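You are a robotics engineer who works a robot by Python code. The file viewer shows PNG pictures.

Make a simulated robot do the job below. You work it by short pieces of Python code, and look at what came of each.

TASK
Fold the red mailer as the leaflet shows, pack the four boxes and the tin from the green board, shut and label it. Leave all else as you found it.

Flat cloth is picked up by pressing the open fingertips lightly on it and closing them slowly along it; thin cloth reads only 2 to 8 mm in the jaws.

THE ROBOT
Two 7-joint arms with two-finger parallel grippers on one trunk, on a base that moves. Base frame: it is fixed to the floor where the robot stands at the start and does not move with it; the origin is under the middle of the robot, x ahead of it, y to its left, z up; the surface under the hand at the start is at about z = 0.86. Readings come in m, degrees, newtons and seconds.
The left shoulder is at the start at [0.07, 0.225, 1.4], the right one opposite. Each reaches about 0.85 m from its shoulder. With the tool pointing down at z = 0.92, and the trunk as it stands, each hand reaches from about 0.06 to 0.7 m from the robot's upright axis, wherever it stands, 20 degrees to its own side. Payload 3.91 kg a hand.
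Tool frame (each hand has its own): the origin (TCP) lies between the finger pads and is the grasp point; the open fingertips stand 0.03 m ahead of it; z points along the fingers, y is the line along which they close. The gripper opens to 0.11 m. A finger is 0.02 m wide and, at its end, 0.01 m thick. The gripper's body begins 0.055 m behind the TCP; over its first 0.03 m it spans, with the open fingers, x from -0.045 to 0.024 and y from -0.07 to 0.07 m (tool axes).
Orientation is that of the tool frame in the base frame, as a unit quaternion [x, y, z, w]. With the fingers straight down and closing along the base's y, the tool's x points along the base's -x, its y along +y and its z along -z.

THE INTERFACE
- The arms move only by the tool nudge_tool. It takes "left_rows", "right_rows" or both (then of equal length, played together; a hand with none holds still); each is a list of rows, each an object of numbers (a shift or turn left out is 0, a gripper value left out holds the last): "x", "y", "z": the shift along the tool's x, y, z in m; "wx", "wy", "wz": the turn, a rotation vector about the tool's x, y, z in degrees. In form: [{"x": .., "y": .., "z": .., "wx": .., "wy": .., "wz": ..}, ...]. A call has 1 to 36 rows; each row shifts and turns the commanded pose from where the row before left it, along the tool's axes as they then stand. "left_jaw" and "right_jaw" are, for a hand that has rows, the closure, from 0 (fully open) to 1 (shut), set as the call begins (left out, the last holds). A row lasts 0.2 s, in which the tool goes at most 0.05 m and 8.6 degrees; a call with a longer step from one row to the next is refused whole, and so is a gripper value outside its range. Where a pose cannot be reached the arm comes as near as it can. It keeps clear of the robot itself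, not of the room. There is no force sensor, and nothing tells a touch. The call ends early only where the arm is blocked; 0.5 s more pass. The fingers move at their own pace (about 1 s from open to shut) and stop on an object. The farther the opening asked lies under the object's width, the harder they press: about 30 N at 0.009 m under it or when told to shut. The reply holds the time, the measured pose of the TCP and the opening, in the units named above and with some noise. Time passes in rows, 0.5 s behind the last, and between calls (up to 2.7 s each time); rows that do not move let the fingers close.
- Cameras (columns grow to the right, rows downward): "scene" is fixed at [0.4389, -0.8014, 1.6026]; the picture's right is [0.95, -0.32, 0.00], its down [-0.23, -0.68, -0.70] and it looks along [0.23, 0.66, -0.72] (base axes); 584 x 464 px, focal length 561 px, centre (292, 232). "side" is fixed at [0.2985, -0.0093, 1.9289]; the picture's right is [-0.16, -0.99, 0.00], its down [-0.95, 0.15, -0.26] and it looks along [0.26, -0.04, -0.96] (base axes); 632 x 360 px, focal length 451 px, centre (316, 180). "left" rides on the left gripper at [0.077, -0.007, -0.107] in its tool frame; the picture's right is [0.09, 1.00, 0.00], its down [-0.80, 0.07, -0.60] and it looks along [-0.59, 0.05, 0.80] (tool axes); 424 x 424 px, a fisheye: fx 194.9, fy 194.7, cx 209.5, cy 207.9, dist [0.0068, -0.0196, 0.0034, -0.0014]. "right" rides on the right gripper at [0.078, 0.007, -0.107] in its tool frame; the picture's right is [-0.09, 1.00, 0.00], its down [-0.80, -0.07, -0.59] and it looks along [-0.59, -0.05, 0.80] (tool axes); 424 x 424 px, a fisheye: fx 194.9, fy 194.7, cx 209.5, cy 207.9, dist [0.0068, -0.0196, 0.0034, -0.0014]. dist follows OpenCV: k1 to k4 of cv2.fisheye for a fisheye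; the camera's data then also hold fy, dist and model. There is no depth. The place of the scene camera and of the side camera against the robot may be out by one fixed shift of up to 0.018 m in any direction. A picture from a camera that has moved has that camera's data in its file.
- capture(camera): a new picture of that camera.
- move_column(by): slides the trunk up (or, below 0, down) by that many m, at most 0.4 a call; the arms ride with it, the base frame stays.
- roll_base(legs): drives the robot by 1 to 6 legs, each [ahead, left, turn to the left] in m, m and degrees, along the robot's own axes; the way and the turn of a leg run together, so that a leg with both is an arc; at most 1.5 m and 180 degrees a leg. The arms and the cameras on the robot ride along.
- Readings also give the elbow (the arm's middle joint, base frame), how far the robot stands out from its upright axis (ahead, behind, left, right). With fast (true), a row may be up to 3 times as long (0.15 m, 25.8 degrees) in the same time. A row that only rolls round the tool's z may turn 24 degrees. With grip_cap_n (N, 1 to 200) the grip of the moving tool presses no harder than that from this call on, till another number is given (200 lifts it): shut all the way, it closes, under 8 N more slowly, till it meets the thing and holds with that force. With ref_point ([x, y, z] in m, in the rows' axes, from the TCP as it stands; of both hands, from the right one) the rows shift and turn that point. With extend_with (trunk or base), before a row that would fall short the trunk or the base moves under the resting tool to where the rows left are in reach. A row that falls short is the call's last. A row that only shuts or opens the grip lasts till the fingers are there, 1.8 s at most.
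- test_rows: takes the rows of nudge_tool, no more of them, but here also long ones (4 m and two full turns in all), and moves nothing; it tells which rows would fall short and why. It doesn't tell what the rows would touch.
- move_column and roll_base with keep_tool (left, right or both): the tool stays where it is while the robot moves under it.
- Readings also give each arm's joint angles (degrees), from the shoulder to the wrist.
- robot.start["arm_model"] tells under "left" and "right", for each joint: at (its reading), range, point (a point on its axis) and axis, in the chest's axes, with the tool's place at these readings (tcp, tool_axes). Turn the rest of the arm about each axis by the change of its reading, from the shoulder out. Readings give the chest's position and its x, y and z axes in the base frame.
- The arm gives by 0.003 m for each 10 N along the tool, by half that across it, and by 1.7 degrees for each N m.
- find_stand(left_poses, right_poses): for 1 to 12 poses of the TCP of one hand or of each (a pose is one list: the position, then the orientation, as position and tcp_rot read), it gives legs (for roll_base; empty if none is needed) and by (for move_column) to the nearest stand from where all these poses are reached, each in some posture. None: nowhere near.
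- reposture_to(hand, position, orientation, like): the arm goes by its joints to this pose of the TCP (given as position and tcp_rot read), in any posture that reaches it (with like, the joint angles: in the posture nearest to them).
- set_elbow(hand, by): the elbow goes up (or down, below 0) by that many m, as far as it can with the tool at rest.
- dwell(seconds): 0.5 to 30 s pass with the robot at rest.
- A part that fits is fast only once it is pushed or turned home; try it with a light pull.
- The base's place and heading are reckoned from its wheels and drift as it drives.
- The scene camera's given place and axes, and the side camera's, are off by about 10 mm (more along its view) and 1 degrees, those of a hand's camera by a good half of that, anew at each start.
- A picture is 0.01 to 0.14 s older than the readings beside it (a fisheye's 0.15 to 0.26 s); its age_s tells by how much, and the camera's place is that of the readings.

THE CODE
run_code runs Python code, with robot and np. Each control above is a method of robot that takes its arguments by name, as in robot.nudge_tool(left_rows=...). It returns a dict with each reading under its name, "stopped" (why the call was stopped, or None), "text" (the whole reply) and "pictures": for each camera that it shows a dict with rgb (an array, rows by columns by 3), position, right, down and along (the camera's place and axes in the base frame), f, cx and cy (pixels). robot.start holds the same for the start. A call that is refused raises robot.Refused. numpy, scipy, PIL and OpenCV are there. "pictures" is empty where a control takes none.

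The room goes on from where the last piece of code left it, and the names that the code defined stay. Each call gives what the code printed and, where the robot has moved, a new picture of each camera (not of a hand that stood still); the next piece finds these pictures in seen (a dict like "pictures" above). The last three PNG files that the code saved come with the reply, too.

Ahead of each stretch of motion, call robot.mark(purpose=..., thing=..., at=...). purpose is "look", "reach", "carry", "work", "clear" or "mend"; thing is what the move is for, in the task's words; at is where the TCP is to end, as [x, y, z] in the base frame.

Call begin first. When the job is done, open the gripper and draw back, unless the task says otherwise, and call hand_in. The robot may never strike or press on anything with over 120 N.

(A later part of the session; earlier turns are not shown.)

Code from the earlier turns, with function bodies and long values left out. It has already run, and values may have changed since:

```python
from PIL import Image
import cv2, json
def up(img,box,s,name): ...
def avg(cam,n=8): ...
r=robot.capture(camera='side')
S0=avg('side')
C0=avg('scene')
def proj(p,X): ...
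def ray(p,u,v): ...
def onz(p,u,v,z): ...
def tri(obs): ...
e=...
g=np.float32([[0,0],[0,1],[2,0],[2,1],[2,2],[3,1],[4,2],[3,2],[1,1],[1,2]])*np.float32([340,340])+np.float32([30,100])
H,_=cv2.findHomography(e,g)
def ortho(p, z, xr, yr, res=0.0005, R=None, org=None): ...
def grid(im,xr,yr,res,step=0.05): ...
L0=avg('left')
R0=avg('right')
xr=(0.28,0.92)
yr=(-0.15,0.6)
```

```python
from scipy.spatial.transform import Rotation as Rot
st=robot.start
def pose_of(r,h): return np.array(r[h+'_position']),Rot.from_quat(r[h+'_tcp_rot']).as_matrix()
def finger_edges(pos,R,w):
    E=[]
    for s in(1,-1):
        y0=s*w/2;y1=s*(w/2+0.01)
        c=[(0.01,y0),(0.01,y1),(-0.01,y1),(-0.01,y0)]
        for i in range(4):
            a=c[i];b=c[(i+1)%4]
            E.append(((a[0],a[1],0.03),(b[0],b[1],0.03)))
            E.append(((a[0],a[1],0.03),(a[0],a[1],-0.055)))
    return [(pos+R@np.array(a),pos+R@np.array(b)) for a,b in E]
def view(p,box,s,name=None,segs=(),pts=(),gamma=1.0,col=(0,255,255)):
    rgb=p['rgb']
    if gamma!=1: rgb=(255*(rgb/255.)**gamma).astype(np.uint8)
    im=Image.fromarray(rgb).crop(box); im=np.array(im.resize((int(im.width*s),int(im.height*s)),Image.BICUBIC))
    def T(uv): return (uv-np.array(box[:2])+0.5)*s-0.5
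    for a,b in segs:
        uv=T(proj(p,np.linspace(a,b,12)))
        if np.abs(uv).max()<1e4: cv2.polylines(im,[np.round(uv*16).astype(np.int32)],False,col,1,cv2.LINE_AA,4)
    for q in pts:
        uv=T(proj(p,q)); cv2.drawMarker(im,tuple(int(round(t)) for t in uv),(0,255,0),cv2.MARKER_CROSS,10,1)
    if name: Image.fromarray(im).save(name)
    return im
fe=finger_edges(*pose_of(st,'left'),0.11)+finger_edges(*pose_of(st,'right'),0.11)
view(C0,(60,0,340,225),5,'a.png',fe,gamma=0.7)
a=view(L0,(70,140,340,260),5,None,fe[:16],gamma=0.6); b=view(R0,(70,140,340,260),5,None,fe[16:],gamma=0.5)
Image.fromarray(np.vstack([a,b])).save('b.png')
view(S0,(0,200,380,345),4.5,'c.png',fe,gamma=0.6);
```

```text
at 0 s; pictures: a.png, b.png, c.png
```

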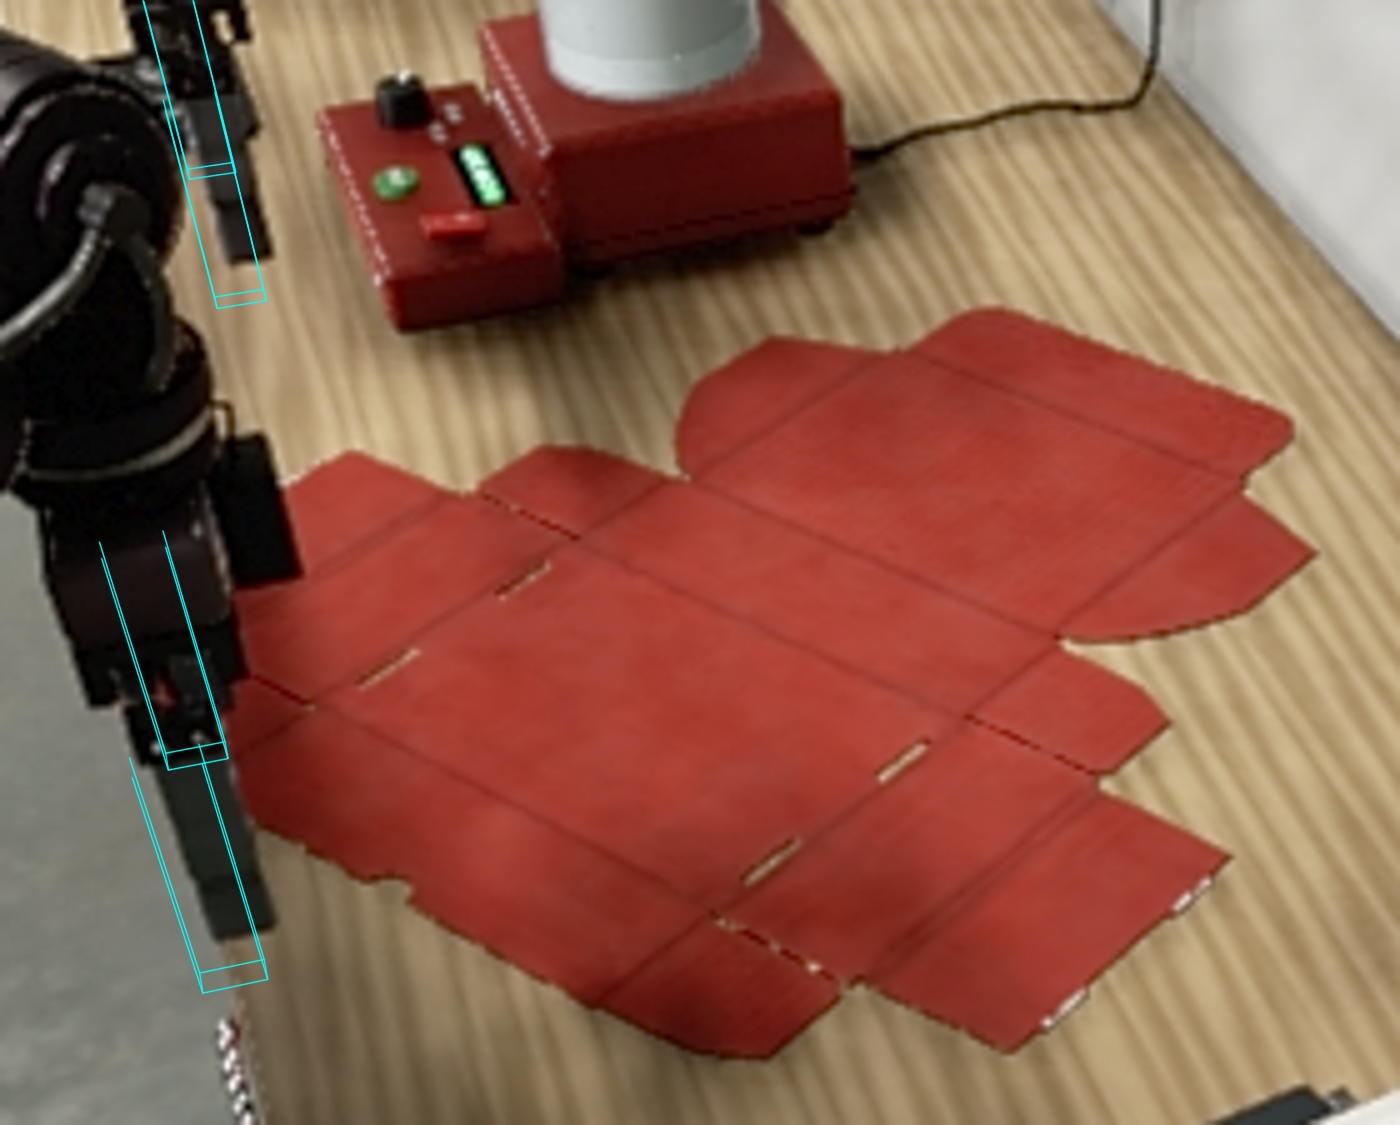

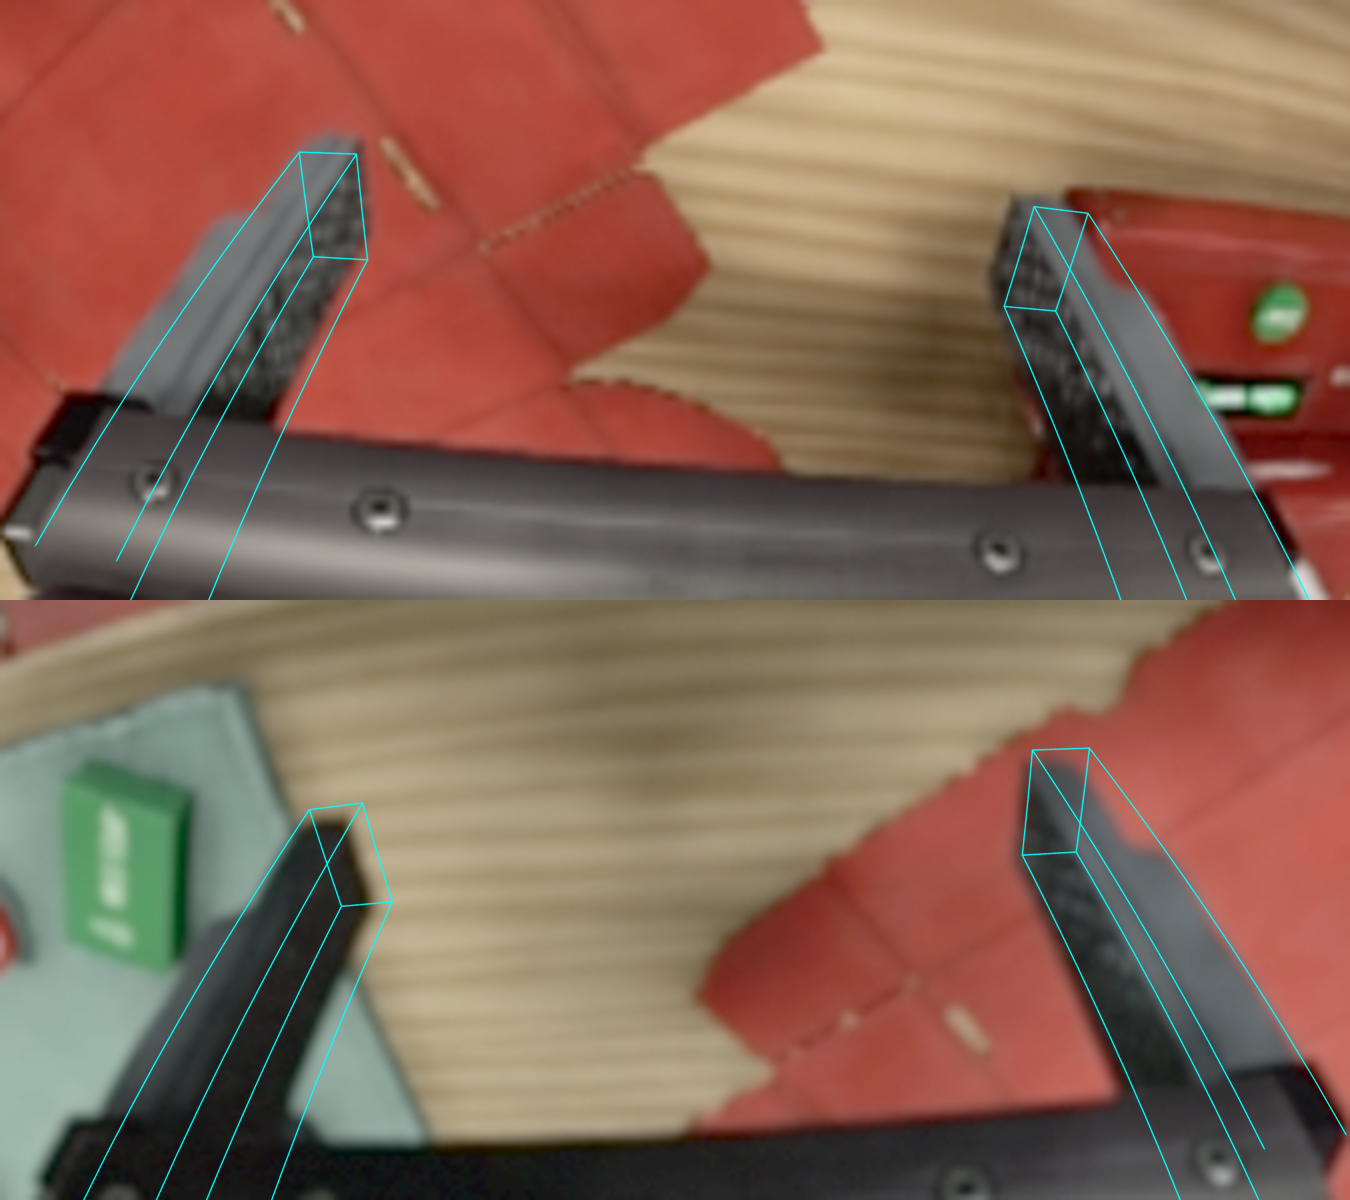

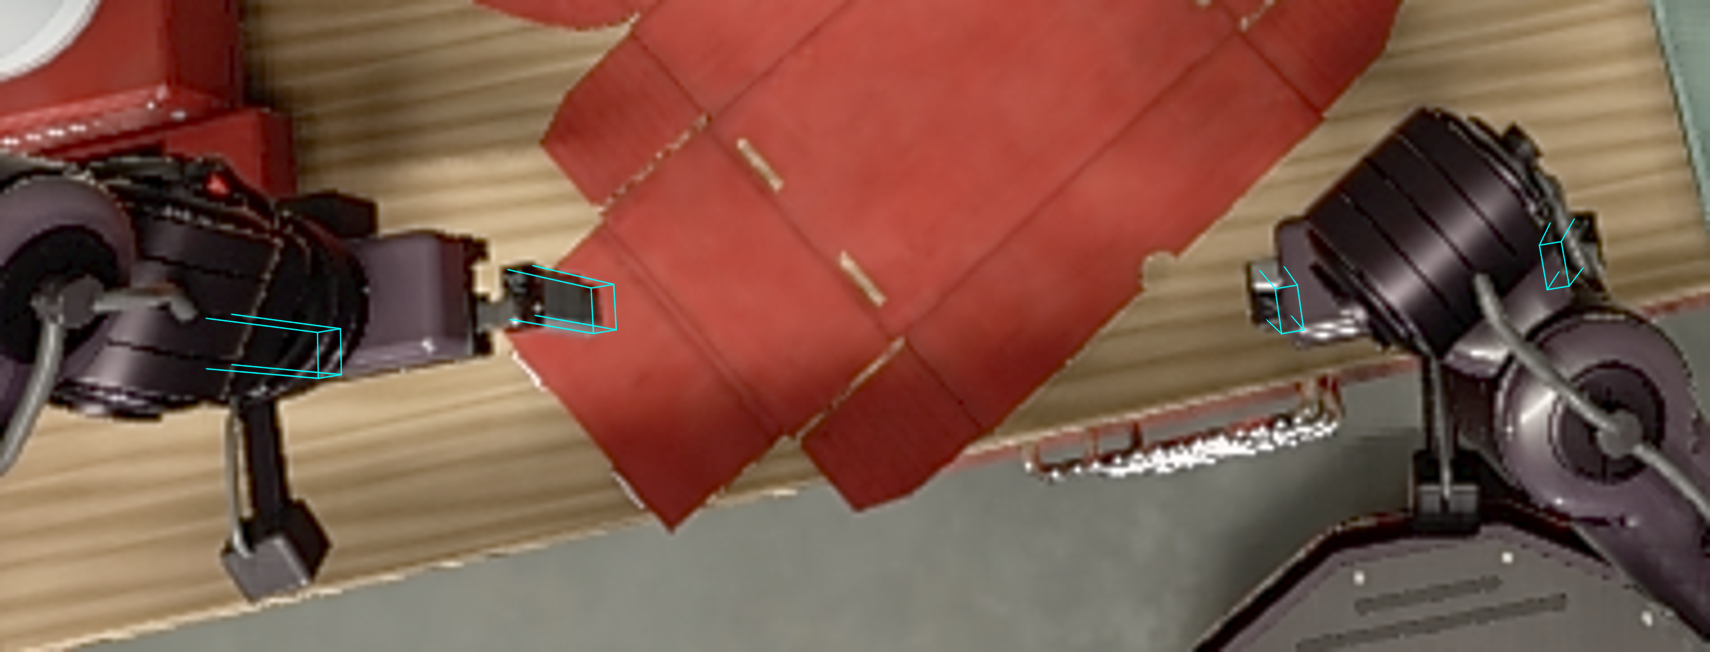

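```python
from scipy.optimize import least_squares
CORR={c:np.zeros(6) for c in('scene','side','left','right')}
def corr(p,c,cc=None):
    cc=CORR[c] if cc is None else cc
    raw=p.get('raw',p)
    M=np.stack([raw['right'],raw['down'],raw['along']],1)
    U,_,Vt=np.linalg.svd(M); M=U@Vt
    M2=M@Rot.from_rotvec(cc[:3]).as_matrix()
    q=dict(raw); q['raw']=raw; q['position']=raw['position']+M@cc[3:]; q['right'],q['down'],q['along']=M2.T; q['cam']=c
    return q
def px(X,Y,s,o): return ((X+0.5)/s-0.5+o[0],(Y+0.5)/s-0.5+o[1])
OBS=[] # cam, pic, name or 3D point, uv, sigma
def add(c,p,s,o,d,sig=0.5):
    for k,v in d: OBS.append((c,p,k,np.array(px(*v,s,o)),sig))
add('side',S0,5,(80,80),dict(A=(603,980),B=(982,628),C=(764,402),D=(386,733),sLF=(557,909),sLB=(443,783),sRB=(806,463),sRF=(918,581),iLF=(347,1192),iRB=(988,226),iRF=(1184,420),eFR=(1160,600),eBL=(201,760),eBR=(803,241),fL=(58,520),fR=(587,81),hL=(308,618),hR=(657,318)).items())
add('left',L0,4.5,(10,50),dict(A=(470,314),B=(188,603),D=(703,630),sLF=(515,400),sLB=(638,562),sRF=(232,655),iLF=(812,104),iLB=(1013,449),iRF=(118,720),eBL=(910,643),hL=(785,745)).items())
add('right',R0,4.5,(100,80),dict(A=(1143,321),B=(686,614),sLF=(1152,397),sLB=(1181,523),sRF=(735,657),iLF=(1338,203),iLB=(1366,425),eFR=(492,628),hL=(1207,640)).items(),0.7)
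add('scene',C0,5,(60,0),dict(A=(314,707),B=(712,912),C=(966,716),D=(580,539),sLF=(388,668),sLB=(524,580),sRB=(903,761),sRF=(772,862),iLB=(351,450),iRB=(1233,856),iRF=(1008,1053),eFR=(768,1059),eBL=(543,445),eBR=(1171,722),fL=(770,335),fR=(1318,551),hL=(690,480),hR=(1060,638)).items())
pl,Rl=pose_of(st,'left'); pr,Rr=pose_of(st,'right')
W=lambda p,R,*a: p+R@np.array(a)
add('left',L0,5,(70,140),[(W(pl,Rl,.01,-.055,.03),(361,139)),(W(pl,Rl,-.01,-.055,.03),(368,240)),(W(pl,Rl,.01,.055,.03),(1013,193)),(W(pl,Rl,-.01,.055,.03),(990,280))],0.8)
add('right',R0,5,(70,140),[(W(pr,Rr,.01,-.055,.03),(348,217)),(W(pr,Rr,-.01,-.055,.03),(370,305)),(W(pr,Rr,.01,.055,.03),(1029,160)),(W(pr,Rr,-.01,.055,.03),(1020,255))],0.8)
add('scene',C0,5,(60,0),[(W(pr,Rr,.01,-.063,.03),(215,942)),(W(pr,Rr,-.01,-.063,.03),(275,929)),(W(pl,Rl,.01,-.063,.03),(226,265)),(W(pl,Rl,-.01,-.063,.03),(272,258))],0.7)
add('side',S0,4.5,(0,200),[(W(pl,Rl,.01,-.063,.03),(600,326)),(W(pl,Rl,-.01,-.063,.03),(598,281))],1.0)
def solve(z0=0.862,zs=0.01):
    names=sorted({k for _,_,k,_,_ in OBS if isinstance(k,str)}); cams=list(CORR)
    x0=[np.zeros(24),[z0]]
    for n in names:
        c,p,k,uv,_=[o for o in OBS if isinstance(o[2],str) and o[2]==n][0]; x0.append(onz(p,*uv,z0)[:2])
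    x0=np.concatenate(x0)
    def f(x):
        res=[];cache={}
        for c,p,k,uv,sg in OBS:
            i=cams.index(c)
            if id(p) not in cache: cache[id(p)]=corr(p,c,x[6*i:6*i+6])
            X=np.r_[x[25+2*names.index(k):27+2*names.index(k)],x[24]] if isinstance(k,str) else k
            res.append((proj(cache[id(p)],X)-uv)/sg)
        for i,c in enumerate(cams):
            sr,stt=(0.012,0.012) if i<2 else (0.007,0.004)
            res.append(x[6*i:6*i+3]/sr); res.append(x[6*i+3:6*i+6]/stt)
        res.append([(x[24]-z0)/zs])
        return np.concatenate(res)
    s=least_squares(f,x0,loss='soft_l1',x_scale=0.01)
    sd=np.sqrt(np.diag(np.linalg.inv(s.jac.T@s.jac)))
    for i,c in enumerate(cams): CORR[c]=s.x[6*i:6*i+6]; print(c,np.round(np.degrees(CORR[c][:3]),2),np.round(CORR[c][3:]*1000,1))
    print('z',s.x[24],sd[24],'rms',np.sqrt(np.mean(s.fun**2)))
    return {n:s.x[25+2*i:27+2*i] for i,n in enumerate(names)},s,sd
PT,s,sd=solve()
for (c,p,k,uv,sg),r in zip(OBS,s.fun.reshape(-1)[:2*len(OBS)].reshape(-1,2)):
    if np.abs(r).max()>1.5: print(c,k,np.round(r*sg,1))
print(sd[25:29])
ctr=np.mean([PT[k] for k in('sLF','sLB','sRB','sRF')],0); ud=PT['sRB']+PT['sRF']-PT['sLF']-PT['sLB']; ud/=np.linalg.norm(ud); vd=np.array([-ud[1],ud[0]])
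print(ctr,ud,np.degrees(np.arctan2(vd[1],vd[0])))
for k,v in PT.items(): print(k,np.round(v,4),np.round([(v-ctr)@ud,(v-ctr)@vd],4))
```

```text
scene [-0.21 -0.43  0.49] [-1.5 12.9 12.6]
side [0.27 0.77 0.23] [-14.7  10.4  17.9]
left [-0.65  0.01 -0.35] [ 1.7  1.9 -6.4]
right [-0.6   0.01  0.03] [ 1.6 -3.   2.5]
z 0.8601843007853252 0.001243804783840012 rms 0.771197770343084
right hL [-1.8  1.3]
scene B [0.4 1. ]
left [0.43393998 0.4527     1.01678006] [-1.2  1.6]
right [ 0.36574013 -0.07595987  1.00853012] [-0.2 -1.6]
right [ 0.38574009 -0.07595991  1.00849012] [1.7 0.6]
[0.00110803 0.00099316 0.0016571  0.00143669]
[0.53463316 0.18950466] [ 0.56451994 -0.82541943] 34.36896144794476
A [0.4036 0.2421] [-0.1174 -0.0784]
B [0.5352 0.0494] [ 0.116  -0.0786]
C [0.6648 0.1381] [0.1159 0.0784]
D [0.5344 0.3298] [-0.1159  0.079 ]
eBL [0.5337 0.4146] [-0.1863  0.1263]
eBR [0.7456 0.1077] [0.1866 0.128 ]
eFR [ 0.5362 -0.0362] [ 0.1871 -0.1261]
fL [0.6608 0.4768] [-0.1659  0.2663]
fR [0.85  0.205] [0.1652 0.2691]
hL [0.5927 0.3632] [-0.1106  0.146 ]
hR [0.7187 0.1828] [0.1094 0.1481]
iLB [0.4468 0.4426] [-0.2585  0.0703]
iLF [0.3313 0.3631] [-0.258  -0.0698]
iRB [0.7396 0.0158] [0.2591 0.0711]
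iRF [ 0.6219 -0.0632] [ 0.2579 -0.0706]
sLB [0.5049 0.3048] [-0.1119  0.0406]
sLF [0.4381 0.2588] [-0.1117 -0.0406]
sRB [0.6314 0.1205] [0.1116 0.0409]
sRF [0.5642 0.0739] [ 0.1121 -0.0409]
at 0 s; pictures: none, as the robot has not moved
```

```python
def boxortho(p,ctr,ang,z,ur,vr,res=0.0004,step=0.02,lab=True,gamma=1.0):
    a=np.radians(ang); vd=np.array([np.cos(a),np.sin(a),0]); ud=np.array([np.sin(a),-np.cos(a),0])
    us=np.arange(ur[0],ur[1],res); vs=np.arange(vr[1],vr[0],-res)
    V,U=np.meshgrid(vs,us,indexing='ij')
    X=np.r_[ctr[:2],z]+U[...,None]*ud+V[...,None]*vd
    uv=proj(p,X).astype(np.float32); im=cv2.remap(p['rgb'],uv[...,0],uv[...,1],cv2.INTER_CUBIC)
    if gamma!=1: im=(255*(im/255.)**gamma).astype(np.uint8)
    if lab:
        for v in np.arange(np.ceil(vr[0]/step)*step,vr[1],step):
            r=int(round((vr[1]-v)/res)); cv2.putText(im,'%d'%round(v*1000),(2,r+4),0,0.42,(255,255,0),1)
            for u in np.arange(np.ceil(ur[0]/step)*step,ur[1],step):
                c=int(round((u-ur[0])/res)); cv2.drawMarker(im,(c,r),(0,255,255),cv2.MARKER_CROSS,4,1)
        for u in np.arange(np.ceil(ur[0]/step)*step,ur[1],step):
            c=int(round((u-ur[0])/res)); cv2.putText(im,'%d'%round(u*1000),(c-14,12),0,0.42,(255,255,0),1)
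    return im
S0=corr(S0,'side');C0=corr(C0,'scene');L0=corr(L0,'left');R0=corr(R0,'right')
Image.fromarray(boxortho(S0,ctr,34.37,0.8602,(-0.28,0.28),(-0.17,0.39),gamma=0.8)).save('a.png')
Image.fromarray(boxortho(L0,ctr,34.37,0.8602,(-0.28,0.0),(-0.17,0.2),res=0.00028,gamma=0.7)).save('b.png')
xr=(0.25,1.1);yr=(-0.75,0.8)
Image.fromarray(grid(ortho(S0,0.858,xr,yr,0.0009),xr,yr,0.0009)).save('c.png')
```

```text
at 0 s; pictures: a.png, b.png, c.png
```

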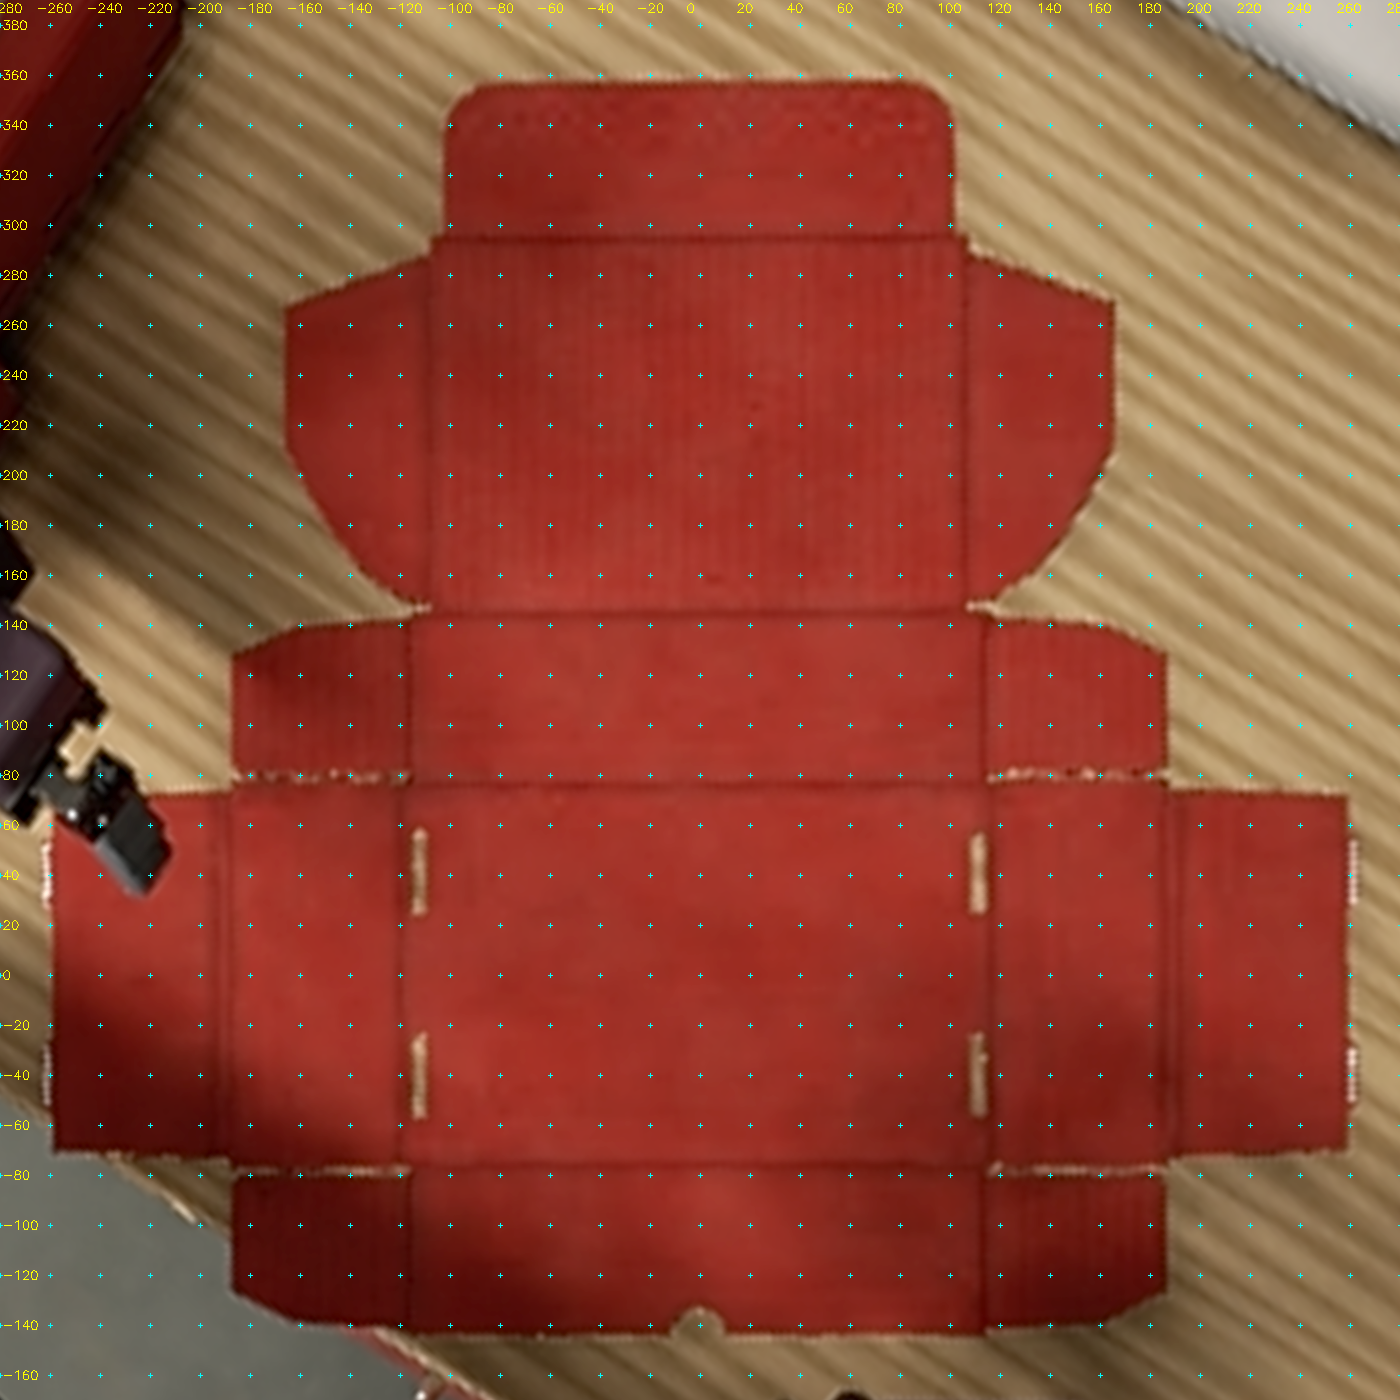

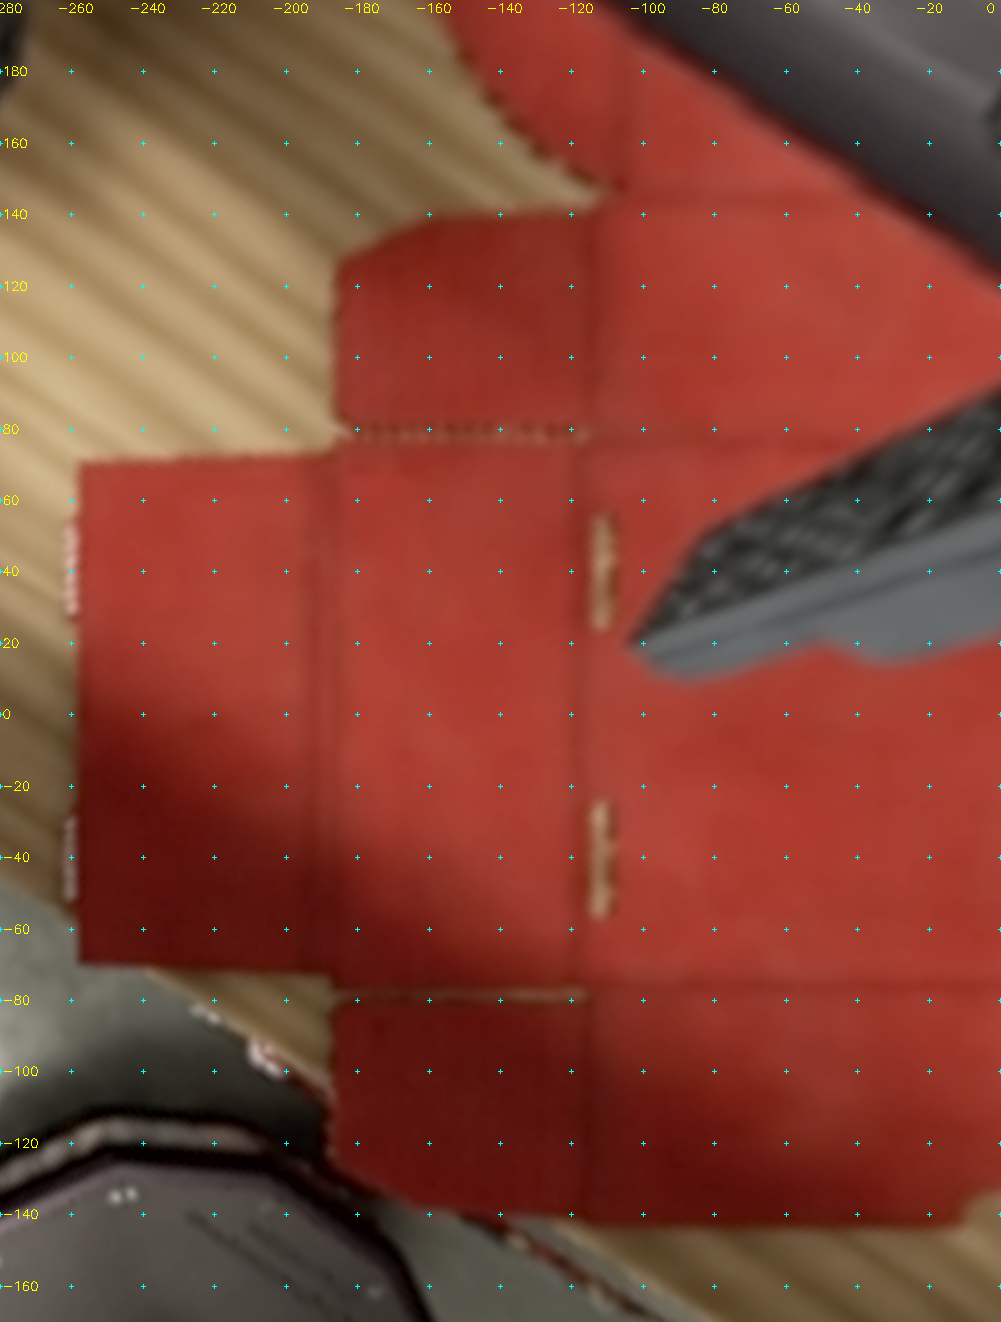

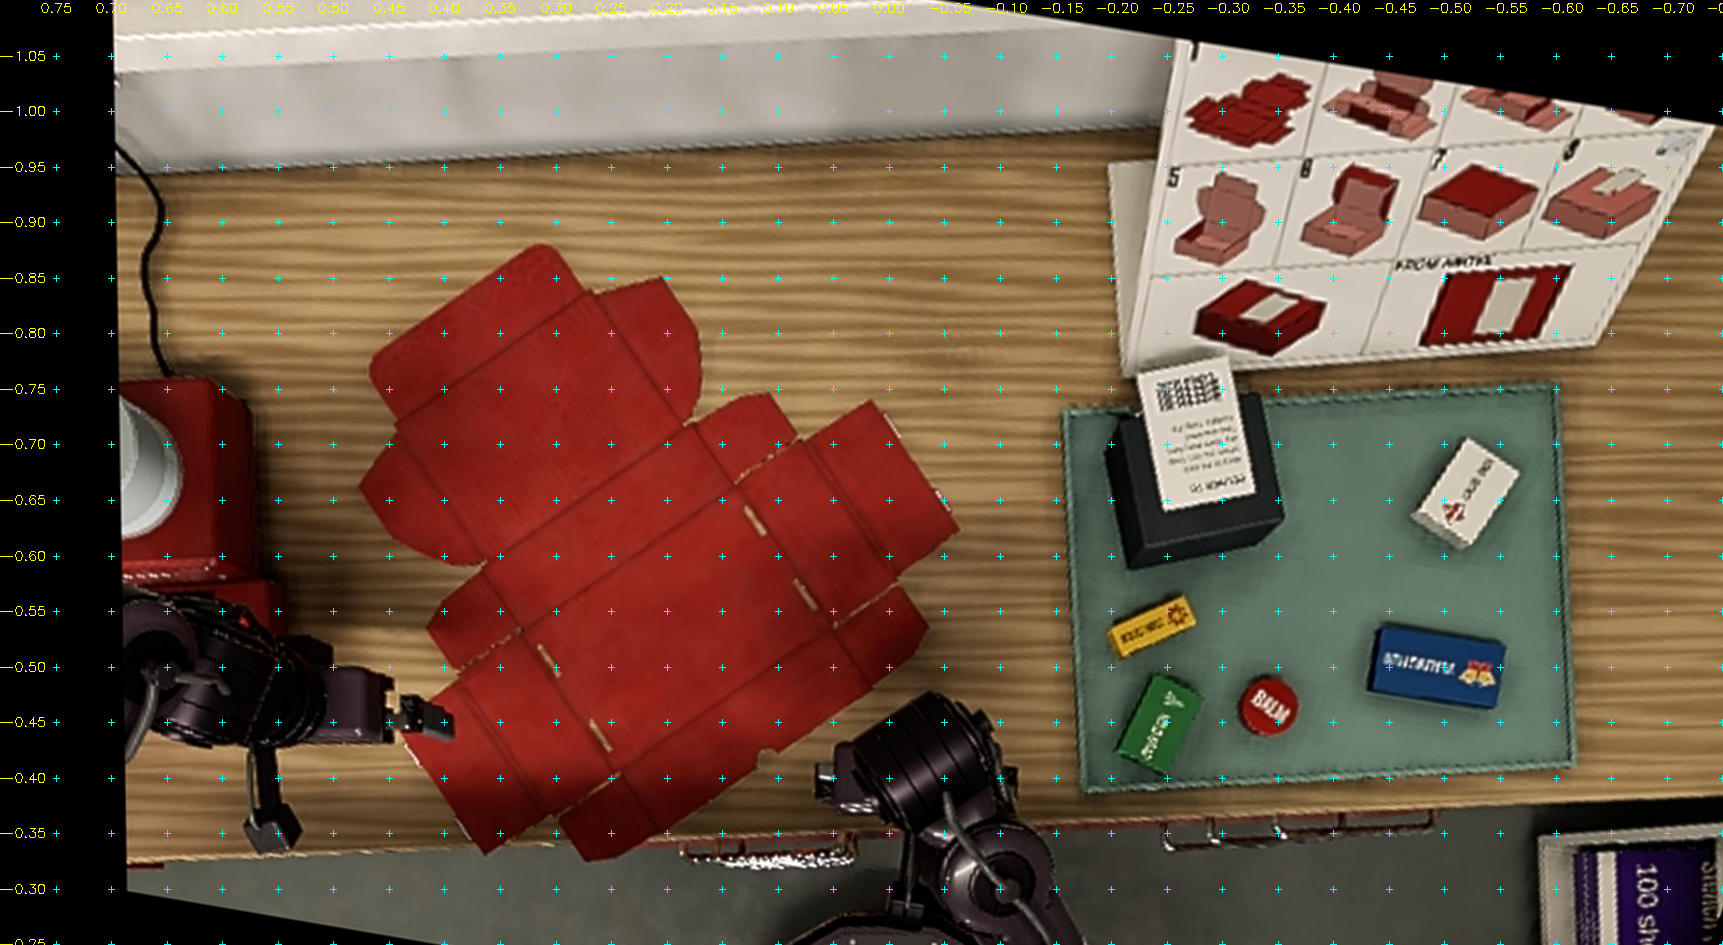

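```python
import time
from scipy.spatial.transform import Slerp
AM=st['arm_model']
def fk(h,q,full=False):
    m=AM[h]; R=np.eye(3); t=np.zeros(3); pts=[]
    for i in range(7):
        p=np.array(m['point'][i]); a=np.array(m['axis'][i]); a=a/np.linalg.norm(a)
        pts.append(R@p+t)
        Ri=Rot.from_rotvec(a*np.radians(q[i]-m['at'][i])).as_matrix()
        t=R@(p-Ri@p)+t; R=R@Ri
    pos=R@np.array(m['tcp'])+t; Rt=R@np.array(m['tool_axes']).T
    return (pos,Rt,pts) if full else (pos,Rt)
def ik(h,pos,R,q0,chest=(0.0044,0.0031,1.3998),w=0.0,marg=2):
    lo,hi=np.array(AM[h]['range']).T; lo=lo+marg; hi=hi-marg
    tp=np.array(pos)-chest
    def f(q):
        p,Rt=fk(h,q); return np.r_[(p-tp)*1000,Rot.from_matrix(R.T@Rt).as_rotvec()*200,(q-q0)*0.002,(q-(lo+hi)/2)/(hi-lo)*w]
    s=least_squares(f,np.clip(q0,lo+.01,hi-.01),bounds=(lo,hi),max_nfev=60)
    return s.x,np.linalg.norm(s.fun[:3]),np.linalg.norm(s.fun[3:6])/200*57.3
def rv(axis,deg): 
    axis=np.array(axis,float); return Rot.from_rotvec(axis/np.linalg.norm(axis)*np.radians(deg)).as_matrix()
RD=np.array([[-1,0,0],[0,1,0],[0,0,-1.]])
class Frame:   # box frame: u right, v back, z up, in mm
    def __init__(s,x,y,ang,z=0.8602):
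        a=np.radians(ang); s.ang=ang; s.o=np.array([x,y,z]); s.v=np.array([np.cos(a),np.sin(a),0]); s.u=np.array([np.sin(a),-np.cos(a),0]); s.M=np.stack([s.u,s.v,[0,0,1]],1)
    def p(s,u,v,z): return s.o+s.M@np.array([u,v,z])/1000
    def inv(s,X): return (np.array(X)-s.o)@s.M*1000
    def R(s,yaw=0,tu=0,tv=0):
        # yaw about up; then tip leans toward +u by tu, then toward +v by tv
        return rv(s.u,tv)@rv(s.v,-tu)@rv([0,0,1],s.ang+yaw)@RD
B0=Frame(*ctr,34.37)
print(B0.R(0,20,0)[:,2]@B0.M,B0.R(0,0,20)[:,2]@B0.M)
qL=np.array(st['left_joint angles']);qR=np.array(st['right_joint angles'])
seeds={'left':[qL,np.array([1.3,0,34,113,0,-114,-33.]),np.array([40,40,-30,70,-50,-70,40.])],'right':[qR,np.array([53.8,73,63,99,83,-11,-112.]),np.array([40,40,30,70,50,-70,-40.])]}
def best(h,pos,R,dz=0):
    o=[ik(h,pos,R,q,(0.0044,0.0031,1.3998+dz),w=1.0) for q in seeds[h]]
    o.sort(key=lambda t:round(t[1]+t[2]*3)); return o[0]
for ang in (3,12):
  B=Frame(0.465,0.15,ang)
  for dz in (0,-0.1,-0.2):
    print(ang,dz)
    K={'K1':('left',B.p(-110,235,33),B.R(0,3)),'K2':('left',B.p(-145,235,40),B.R(0,45)),'K3':('left',B.p(-145,5,150),B.R(0,45,90)),
       'holdR':('right',B.p(70,0,30),B.R(0,0,0)),'holdR2':('right',B.p(70,-20,22),B.R(0,0,35)),
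       'sL':('left',B.p(-207,0,33),B.R(0,3)),'sL45':('left',B.p(-235,0,45),B.R(0,45)),'sR':('right',B.p(207,0,33),B.R(0,-3)),'sR45':('right',B.p(235,0,45),B.R(0,-45)),
       'sqL':('left',B.p(-100,0,50),B.R()),'sqR':('right',B.p(100,0,50),B.R())}
    for k,(h,p,R) in K.items():
        q,e,er=best(h,p,R,dz); print('  ',k,np.round(q),round(e,1),round(er,1))
```

```text
[ 3.42020143e-01  3.47712769e-17 -9.39692621e-01] [-1.68657517e-17  3.42020143e-01 -9.39692621e-01]
3 0
   K1 [ 58.   4.   6.   7.   0. -60.  -4.] 24.4 5.6
   K2 [  61.   19. -127.    7.    0.   64.  148.] 48.0 12.0
   K3 [ -8.  62. -40.  87.  24.  43.  54.] 0.0 0.0
   holdR [ 20. -15. -35.  59.  -1. -84.  36.] 0.0 0.0
   holdR2 [ 23.   7. -78.  76.  22. -64.  55.] 0.0 0.0
   sL [ 42.  54. -65.  75. -66. -17. 103.] 0.0 0.0
   sL45 [ 52.  52. -89.  43. -59.  49.  83.] 0.0 0.0
   sR [  9.  -6. -18.  78.  -2. -88.  18.] 0.0 0.0
   sR45 [  77.  -14.  142.   60.   74.  -10. -151.] 0.0 0.0
   sqL [ 49.  45. -73.  81. -72. -25. 121.] 0.0 0.0
   sqR [ 17. -12. -33.  68.   0. -89.  31.] 0.0 0.0
3 -0.1
   K1 [ 67.   5.   5.   7.  -0. -74.  -3.] 0.6 0.2
   K2 [  69.   21. -130.    7.    0.   76.  153.] 22.7 6.1
   K3 [ -1.  82. -52. 104.  39.  31.  67.] 0.0 0.0
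   holdR [  20.  -14.  -36.   75.    5. -100.   30.] 0.0 0.0
   holdR2 [ 29.  12. -76.  94.  12. -80.  62.] 0.0 0.0
   sL [ 52.  63. -66.  89. -78. -13. 114.] 0.0 0.0
   sL45 [ 52.  66. -72.  64. -71.  39.  87.] 0.0 0.0
   sR [  11.   -5.  -22.   92.    9. -104.   11.] 0.0 0.0
   sR45 [  95.  -19.  145.   80.   79.   -6. -156.] 0.0 0.0
   sqL [ 64.  51. -79.  95. -82. -17. 134.] 0.0 0.0
   sqR [  19.  -11.  -35.   82.    8. -105.   26.] 0.0 0.0
3 -0.2
   K1 [ 58.   3.   6.  39.  -1. -97.  -2.] 0.0 0.0
   K2 [  77.   22. -133.    7.    0.   86.  158.] 5.9 1.6
   K3 [ 29.  97. -76. 118.  39.  26.  75.] 0.0 0.0
   holdR [  24.  -17.  -34.   85.    0. -113.   34.] 3.6 1.3
   holdR2 [ 31.  10. -68. 106.   6. -93.  59.] 0.0 0.0
   sL [ 85.  68. -92.  99. -82.  -0. 123.] 0.0 0.0
   sL45 [ 54.  73. -60.  75. -82.  37.  92.] 0.0 0.0
   sR [  13.   -8.  -19.  104.    0. -113.   17.] 10.9 4.9
   sR45 [ 111.  -21.  145.   92.   82.    1. -155.] 16.3 2.6
   sqL [  95.   53. -102.  105.  -82.    1.  144.] 0.0 0.0
   sqR [  21.  -14.  -32.   92.    0. -113.   31.] 12.3 4.9
12 0
   K1 [ 58.   7.   8.   7.   0. -62.   2.] 14.0 3.2
   K2 [  59.   23. -123.    7.    0.   64.  150.] 31.8 8.0
   K3 [ -9.  65. -51.  93.  42.  31.  58.] 0.0 0.0
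   holdR [ 23. -16. -33.  56.  -4. -83.  28.] 0.0 0.0
   holdR2 [ 20.   8. -70.  78.  16. -58.  45.] 0.0 0.0
   sL [ 37.  59. -63.  84. -64. -19. 115.] 0.0 0.0
   sL45 [ 32.  65. -66.  65. -49.  38.  96.] 0.0 0.0
   sR [ 16.  -8. -16.  69.  -6. -87.  11.] 0.0 0.0
   sR45 [ 36. -21.  35.  47.  57. -95. -83.] 0.0 0.0
   sqL [ 48.  47. -73.  85. -72. -26. 132.] 0.0 0.0
   sqR [ 20. -13. -31.  64.  -3. -88.  24.] 0.0 0.0
12 -0.1
   K1 [ 52.   6.   8.  33.  -1. -85.   4.] 0.0 0.0
   K2 [  67.   24. -127.    7.    0.   76.  156.] 6.1 1.6
   K3 [  1.  84. -63. 111.  50.  20.  64.] 0.0 0.0
   holdR [ 22. -15. -35.  73.   3. -99.  22.] 0.0 0.0
   holdR2 [ 24.  12. -68.  95.   9. -73.  50.] 0.0 0.0
   sL [ 47.  68. -63.  97. -76. -14. 126.] 0.0 0.0
   sL45 [ 29.  78. -55.  83. -54.  37. 105.] 0.0 0.0
   sR [  17.   -8.  -19.   85.    5. -103.    3.] 0.0 0.0
   sR45 [  26.  -21.   16.   73.   46. -113.  -60.] 6.5 1.7
   sqL [ 63.  53. -79.  99. -82. -17. 145.] 0.0 0.0
   sqR [  21.  -13.  -33.   78.    5. -103.   18.] 0.0 0.0
12 -0.2
   K1 [  95.   13. -145.   29.  -58.   50.  131.] 0.0 0.0
   K2 [  87.   35. -128.   32.  -25.   71.  140.] 0.0 0.0
   K3 [ 30. 101. -84. 126.  45.  16.  70.] 0.0 0.0
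   holdR [  26.  -18.  -33.   82.    0. -113.   25.] 1.6 0.6
   holdR2 [ 25.  10. -61. 107.   5. -88.  46.] 0.0 0.0
   sL [ 83.  74. -90. 107. -82.  -2. 135.] 0.0 0.0
   sL45 [ 31.  89. -47.  95. -58.  40. 113.] 0.0 0.0
   sR [  20.  -10.  -17.   95.    0. -113.    8.] 8.6 3.6
   sR45 [  21.  -21.    4.   92.   42. -113.  -43.] 26.9 14.0
   sqL [  95.   55. -102.  108.  -82.    1.  155.] 0.0 0.0
   sqR [  24.  -15.  -30.   88.    0. -113.   22.] 10.2 3.9
at 0 s; pictures: none, as the robot has not moved
```

```python
CMD={h:(np.array(st[h+'_position']),Rot.from_quat(st[h+'_tcp_rot']).as_matrix()) for h in('left','right')}
def row(a,b):
    d=a[1].T@(b[0]-a[0]); w=np.degrees(Rot.from_matrix(a[1].T@b[1]).as_rotvec())
    return dict(x=float(d[0]),y=float(d[1]),z=float(d[2]),wx=float(w[0]),wy=float(w[1]),wz=float(w[2]))
def rows_of(start,poses):
    out=[];a=start
    for b in poses: out.append(row(a,b)); a=b
    return out
def ang_between(Ra,Rb): return np.degrees(np.linalg.norm(Rot.from_matrix(Ra.T@Rb).as_rotvec()))
def lerp(a,b,t): return (a[0]+(b[0]-a[0])*t, a[1]@Rot.from_rotvec(Rot.from_matrix(a[1].T@b[1]).as_rotvec()*t).as_matrix())
def line(a,b,step=0.035,astep=7.5,n=None):
    n=n or max(1,int(np.ceil(max(np.linalg.norm(b[0]-a[0])/step,ang_between(a[1],b[1])/astep))))
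    return [lerp(a,b,(i+1)/n) for i in range(n)]
def test(h,poses,start=None):
    r=robot.test_rows(**{h+'_rows':rows_of(start or CMD[h],poses)}); return r
B=Frame(0.50,0.14,34)
r=test('left',[(B.p(-110,235,100),B.R(0,3)),(B.p(-110,235,33),B.R(0,3)),(B.p(-145,235,40),B.R(0,45)),(B.p(-145,165,150),B.R(0,45,45)),(B.p(-145,5,150),B.R(0,45,90))])
print(r)
```

```text
{'stopped': None, 'text': 'every row is in reach', 'every row is in reach': '', 'pictures': {}}
at 0 s; pictures: scene, side
```

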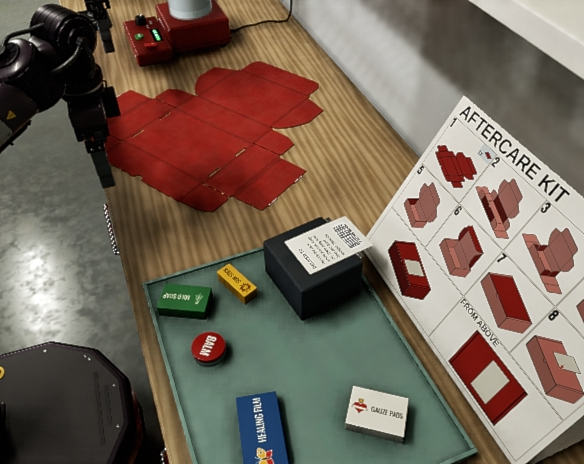

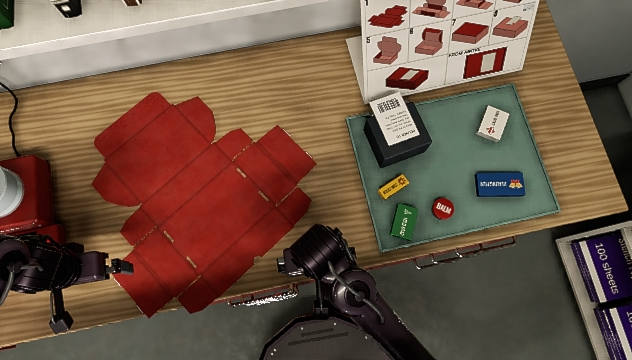

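```python
# vectorised swivel sweep
def sweep(h,pos,R,base=(0,0,0),dz=0,n=14,seed=0):
    Rb=rv([0,0,1],base[2]); p=Rb.T@(np.array(pos)-[base[0],base[1],0]); R2=Rb.T@R
    rng=np.random.default_rng(seed); lo,hi=np.array(AM[h]['range']).T; out=[]
    sg=1 if h=='left' else -1
    for q0 in [(10,0,20*sg,90,0,-90,0),(30,30,-40*sg,80,-40*sg,-60,50*sg),(50,70,-65*sg,90,-70*sg,-10,100*sg),(30,70,-60*sg,70,-50*sg,40,90*sg),(20,20,-10*sg,70,-30*sg,-80,-40*sg)]:
        q,e,er=ik(h,p,R2,np.array(q0,float),(0.0044,0.0031,1.3998+dz),w=2.0,marg=0.5)
        m=np.min(np.minimum(q-lo,hi-q)); out.append((m if e<0.5 and er<0.3 else -e-3*er,q))
    out.sort(key=lambda t:-t[0]); return out[0]
print([np.round(onz(S0,323,317,z),3) for z in (0.2,0.3)])
t0=time.time()
for base,Bx,dz in [((0,0,0),Frame(0.465,0.16,8),-0.04),((0.03,0.14,2.6),Frame(0.465,0.16,2.6),0.0),((0.03,0.14,2.6),Frame(0.465,0.16,2.6),-0.06)]:
    B=Bx; print(base,dz)
    K={'K1':('left',B.p(-110,230,33),B.R(0,3)),'K2':('left',B.p(-145,230,40),B.R(0,45)),'K3':('left',B.p(-145,5,150),B.R(0,45,90)),
       'holdR2':('right',B.p(50,-10,28),B.R(0,0,20)),
       'sL':('left',B.p(-207,0,33),B.R(0,3)),'sL45':('left',B.p(-235,0,45),B.R(0,45)),'sR':('right',B.p(207,0,33),B.R(0,-3)),'sR45':('right',B.p(235,0,45),B.R(0,-45)),
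       'sqL':('left',B.p(-100,0,50),B.R()),'sqR':('right',B.p(100,0,50),B.R()),'sqRo':('right',B.p(60,0,100),B.R(0,35)),'sqLo':('left',B.p(-60,0,100),B.R(0,-35)),
       'earR':('right',B.p(195,85,55),B.R(0,-40)),'earL':('left',B.p(-195,85,55),B.R(0,40)),'front':('left',B.p(-70,-165,15),B.R(0,0,45))}
    for k,(h,p,R) in K.items():
        m,q=sweep(h,p,R,base,dz); print('  ',k,round(m,1),np.round(q))
print(time.time()-t0)
```

```text
[array([ 0.25 , -0.032,  0.2  ]), array([ 0.252, -0.03 ,  0.3  ])]
(0, 0, 0) -0.04
   K1 -10.5 [ 61.   7.   7.   7.  -0. -67.  -1.]
   K2 -48.5 [ 58.  16.  56.   7.   0. -76. -29.]
   K3 46.6 [-17.  70. -37.  97.  34.  34.  59.]
   holdR2 19.5 [ 20.  -4. -56.  76.   2. -77.  47.]
   sL 17.7 [  3.  -1.  23.  94.   4. -97. -19.]
   sL45 26.3 [ 43.  66. -73.  63. -58.  41.  92.]
   sR 15.4 [ 13.  -8. -19.  79.   3. -94.   9.]
   sR45 0.5 [  27.  -22.   21.   64.   63. -106.  -79.]
   sqL 15.5 [   1.    1.    2.   99.    8. -100.   -3.]
   sqR 9.9 [ 19. -13. -33.  71.   2. -94.  25.]
   sqRo -7.0 [  40.  -22.  -61.   46.    5. -111.   41.]
   sqLo 0.5 [  92.   10. -132.   81.  -83.    2.  168.]
   earR 8.7 [  70.  -12.  119.   16.   75.  -13. -112.]
   earL 28.4 [ 63.  52. -92.  50. -56.  42.  99.]
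   front 26.3 [-24.  47. -58. 118.  57. -36.  30.]
(0.03, 0.14, 2.6) 0.0
   K1 -21.9 [ 57.  -9.  -2.   7.   0. -62.   8.]
   K2 -39.0 [ 55.   1.  51.   7.   0. -69. -27.]
   K3 45.0 [ -6.  53. -47.  99.  17.  29.  38.]
   holdR2 40.4 [  4.  17. -45.  96.  -1. -72.  49.]
   sL 19.9 [ -3.  -3.   1.  93.   1. -90.  -2.]
   sL45 31.1 [ 38.  54. -68.  73. -53.  25.  98.]
   sR 20.1 [ -3.  -3.   1.  93.   3. -91.  -4.]
   sR45 1.8 [  21.  -21.   54.   80.    7. -109.  -49.]
   sqL 21.9 [  1.  -0. -20.  92.   3. -93.  16.]
   sqR 21.8 [  1.   0. -20.  92.   5. -93.  15.]
   sqRo -14.0 [  25.    5.  -56.   79.    0. -114.   47.]
   sqLo 0.5 [  83.  -19. -136.   60.  -83.   10.  170.]
   earR 4.3 [  28.  -19.   47.   68.    1. -100.  -34.]
   earL 26.9 [ 52.  40. -76.  57. -57.  23. 101.]
   front 32.5 [-31.  18. -53. 104.  52. -22.   7.]
(0.03, 0.14, 2.6) -0.06
   K1 14.7 [ 56.  -8.  -3.  20.  -4. -75.  13.]
   K2 -9.9 [ 60.   2.  50.   7.  -0. -76. -23.]
   K3 33.2 [-12.  58. -37. 111.  14.  23.  39.]
   holdR2 33.6 [  2.  16. -43. 105.  10. -81.  35.]
   sL 14.9 [  -2.   -1.   -3.  102.   11. -100.   -8.]
   sL45 27.8 [ 39.  61. -64.  85. -56.  24. 104.]
   sR 14.7 [  -2.   -1.   -3.  102.   11. -100.   -8.]
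   sR45 0.5 [  88.    3.  143.   78.   82.    3. -171.]
   sqL 12.3 [   3.    1.  -23.  100.   11. -103.   12.]
   sqR 12.1 [   3.    2.  -23.  100.   12. -103.   11.]
   sqRo -56.9 [  24.    9.  -53.   91.    0. -114.   44.]
   sqLo -5.5 [  95.  -18. -135.   71.  -83.   18.  171.]
   earR 3.5 [  89.   -2.  143.   64.   77.    4. -154.]
   earL 22.0 [ 54.  46. -72.  69. -62.  19. 106.]
   front 27.2 [-35.  18. -53. 116.  57. -25.  -4.]
53.80300974845886
at 0 s; pictures: none, as the robot has not moved
```

```python
LAST={}
def sync(r,hands=('left','right')):
    for h in hands: CMD[h]=pose_of(r,h)
def show(r,B=None):
    LAST['r']=r
    if r.get('stopped'): print('STOPPED',r['stopped'])
    for h in('left','right'):
        if h+'_position' not in r: continue
        p,R=pose_of(r,h); d=(p-CMD[h][0])*1000; w=np.degrees(Rot.from_matrix(R@CMD[h][1].T).as_rotvec())
        M=B.M if B else np.eye(3)
        print(h,'pos',np.round(p,4),('box',np.round(B.inv(p),1).tolist()) if B else '','err',np.round(d@M,1),'rot',np.round(w@M,1),'w',r[h+'_gripper_width'],'q',r[h+'_joint angles'])
    print('t',r.get('clock'),'chest',r.get('chest position'),'base',r.get('robot x, y, heading'))
robot.mark(purpose='reach',thing='red mailer',at=[0.406,0.129,1.038])
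r=robot.roll_base(legs=[[0.03,0.15,0]])
print(r['text']); sync(r); show(r)
```

```text
clock: 2.0
left_position: [0.455, 0.5502, 1.0436]
left_tcp_rot: [0.001, 1.0, -0.001, -0.001]
left_gripper_width: 0.1099
left_joint angles: [53.8, 73.2, -63.0, 99.0, -83.6, -10.9, 112.8]
left_elbow: [0.1882, 0.6588, 1.3452]
right_position: [0.4068, 0.1325, 1.0389]
right_tcp_rot: [0.001, 1.0, -0.002, -0.001]
right_gripper_width: 0.1097
right_joint angles: [1.4, -0.5, -34.3, 112.8, 0.9, -114.2, 33.5]
right_elbow: [0.1212, -0.0581, 1.0983]
trunk travel left (down, up): [-0.895, 0.045]
robot x, y, heading: [0.0293, 0.1534, -0.1]
stands out: [0.481, 0.265, 0.58, 0.285]
chest position: [0.0361, 0.155, 1.3993]
chest axes: [[1.0, -0.0018, -0.0033], [0.0018, 1.0, -0.0032], [0.0033, 0.0032, 1.0]]
left pos [0.455  0.5502 1.0436]  err [0. 0. 0.] rot [0. 0. 0.] w 0.1099 q [53.8, 73.2, -63.0, 99.0, -83.6, -10.9, 112.8]
right pos [0.4068 0.1325 1.0389]  err [0. 0. 0.] rot [0. 0. 0.] w 0.1097 q [1.4, -0.5, -34.3, 112.8, 0.9, -114.2, 33.5]
t 2.0 chest [0.0361, 0.155, 1.3993] base [0.0293, 0.1534, -0.1]
at 2 s; pictures: scene, right, left, side
```

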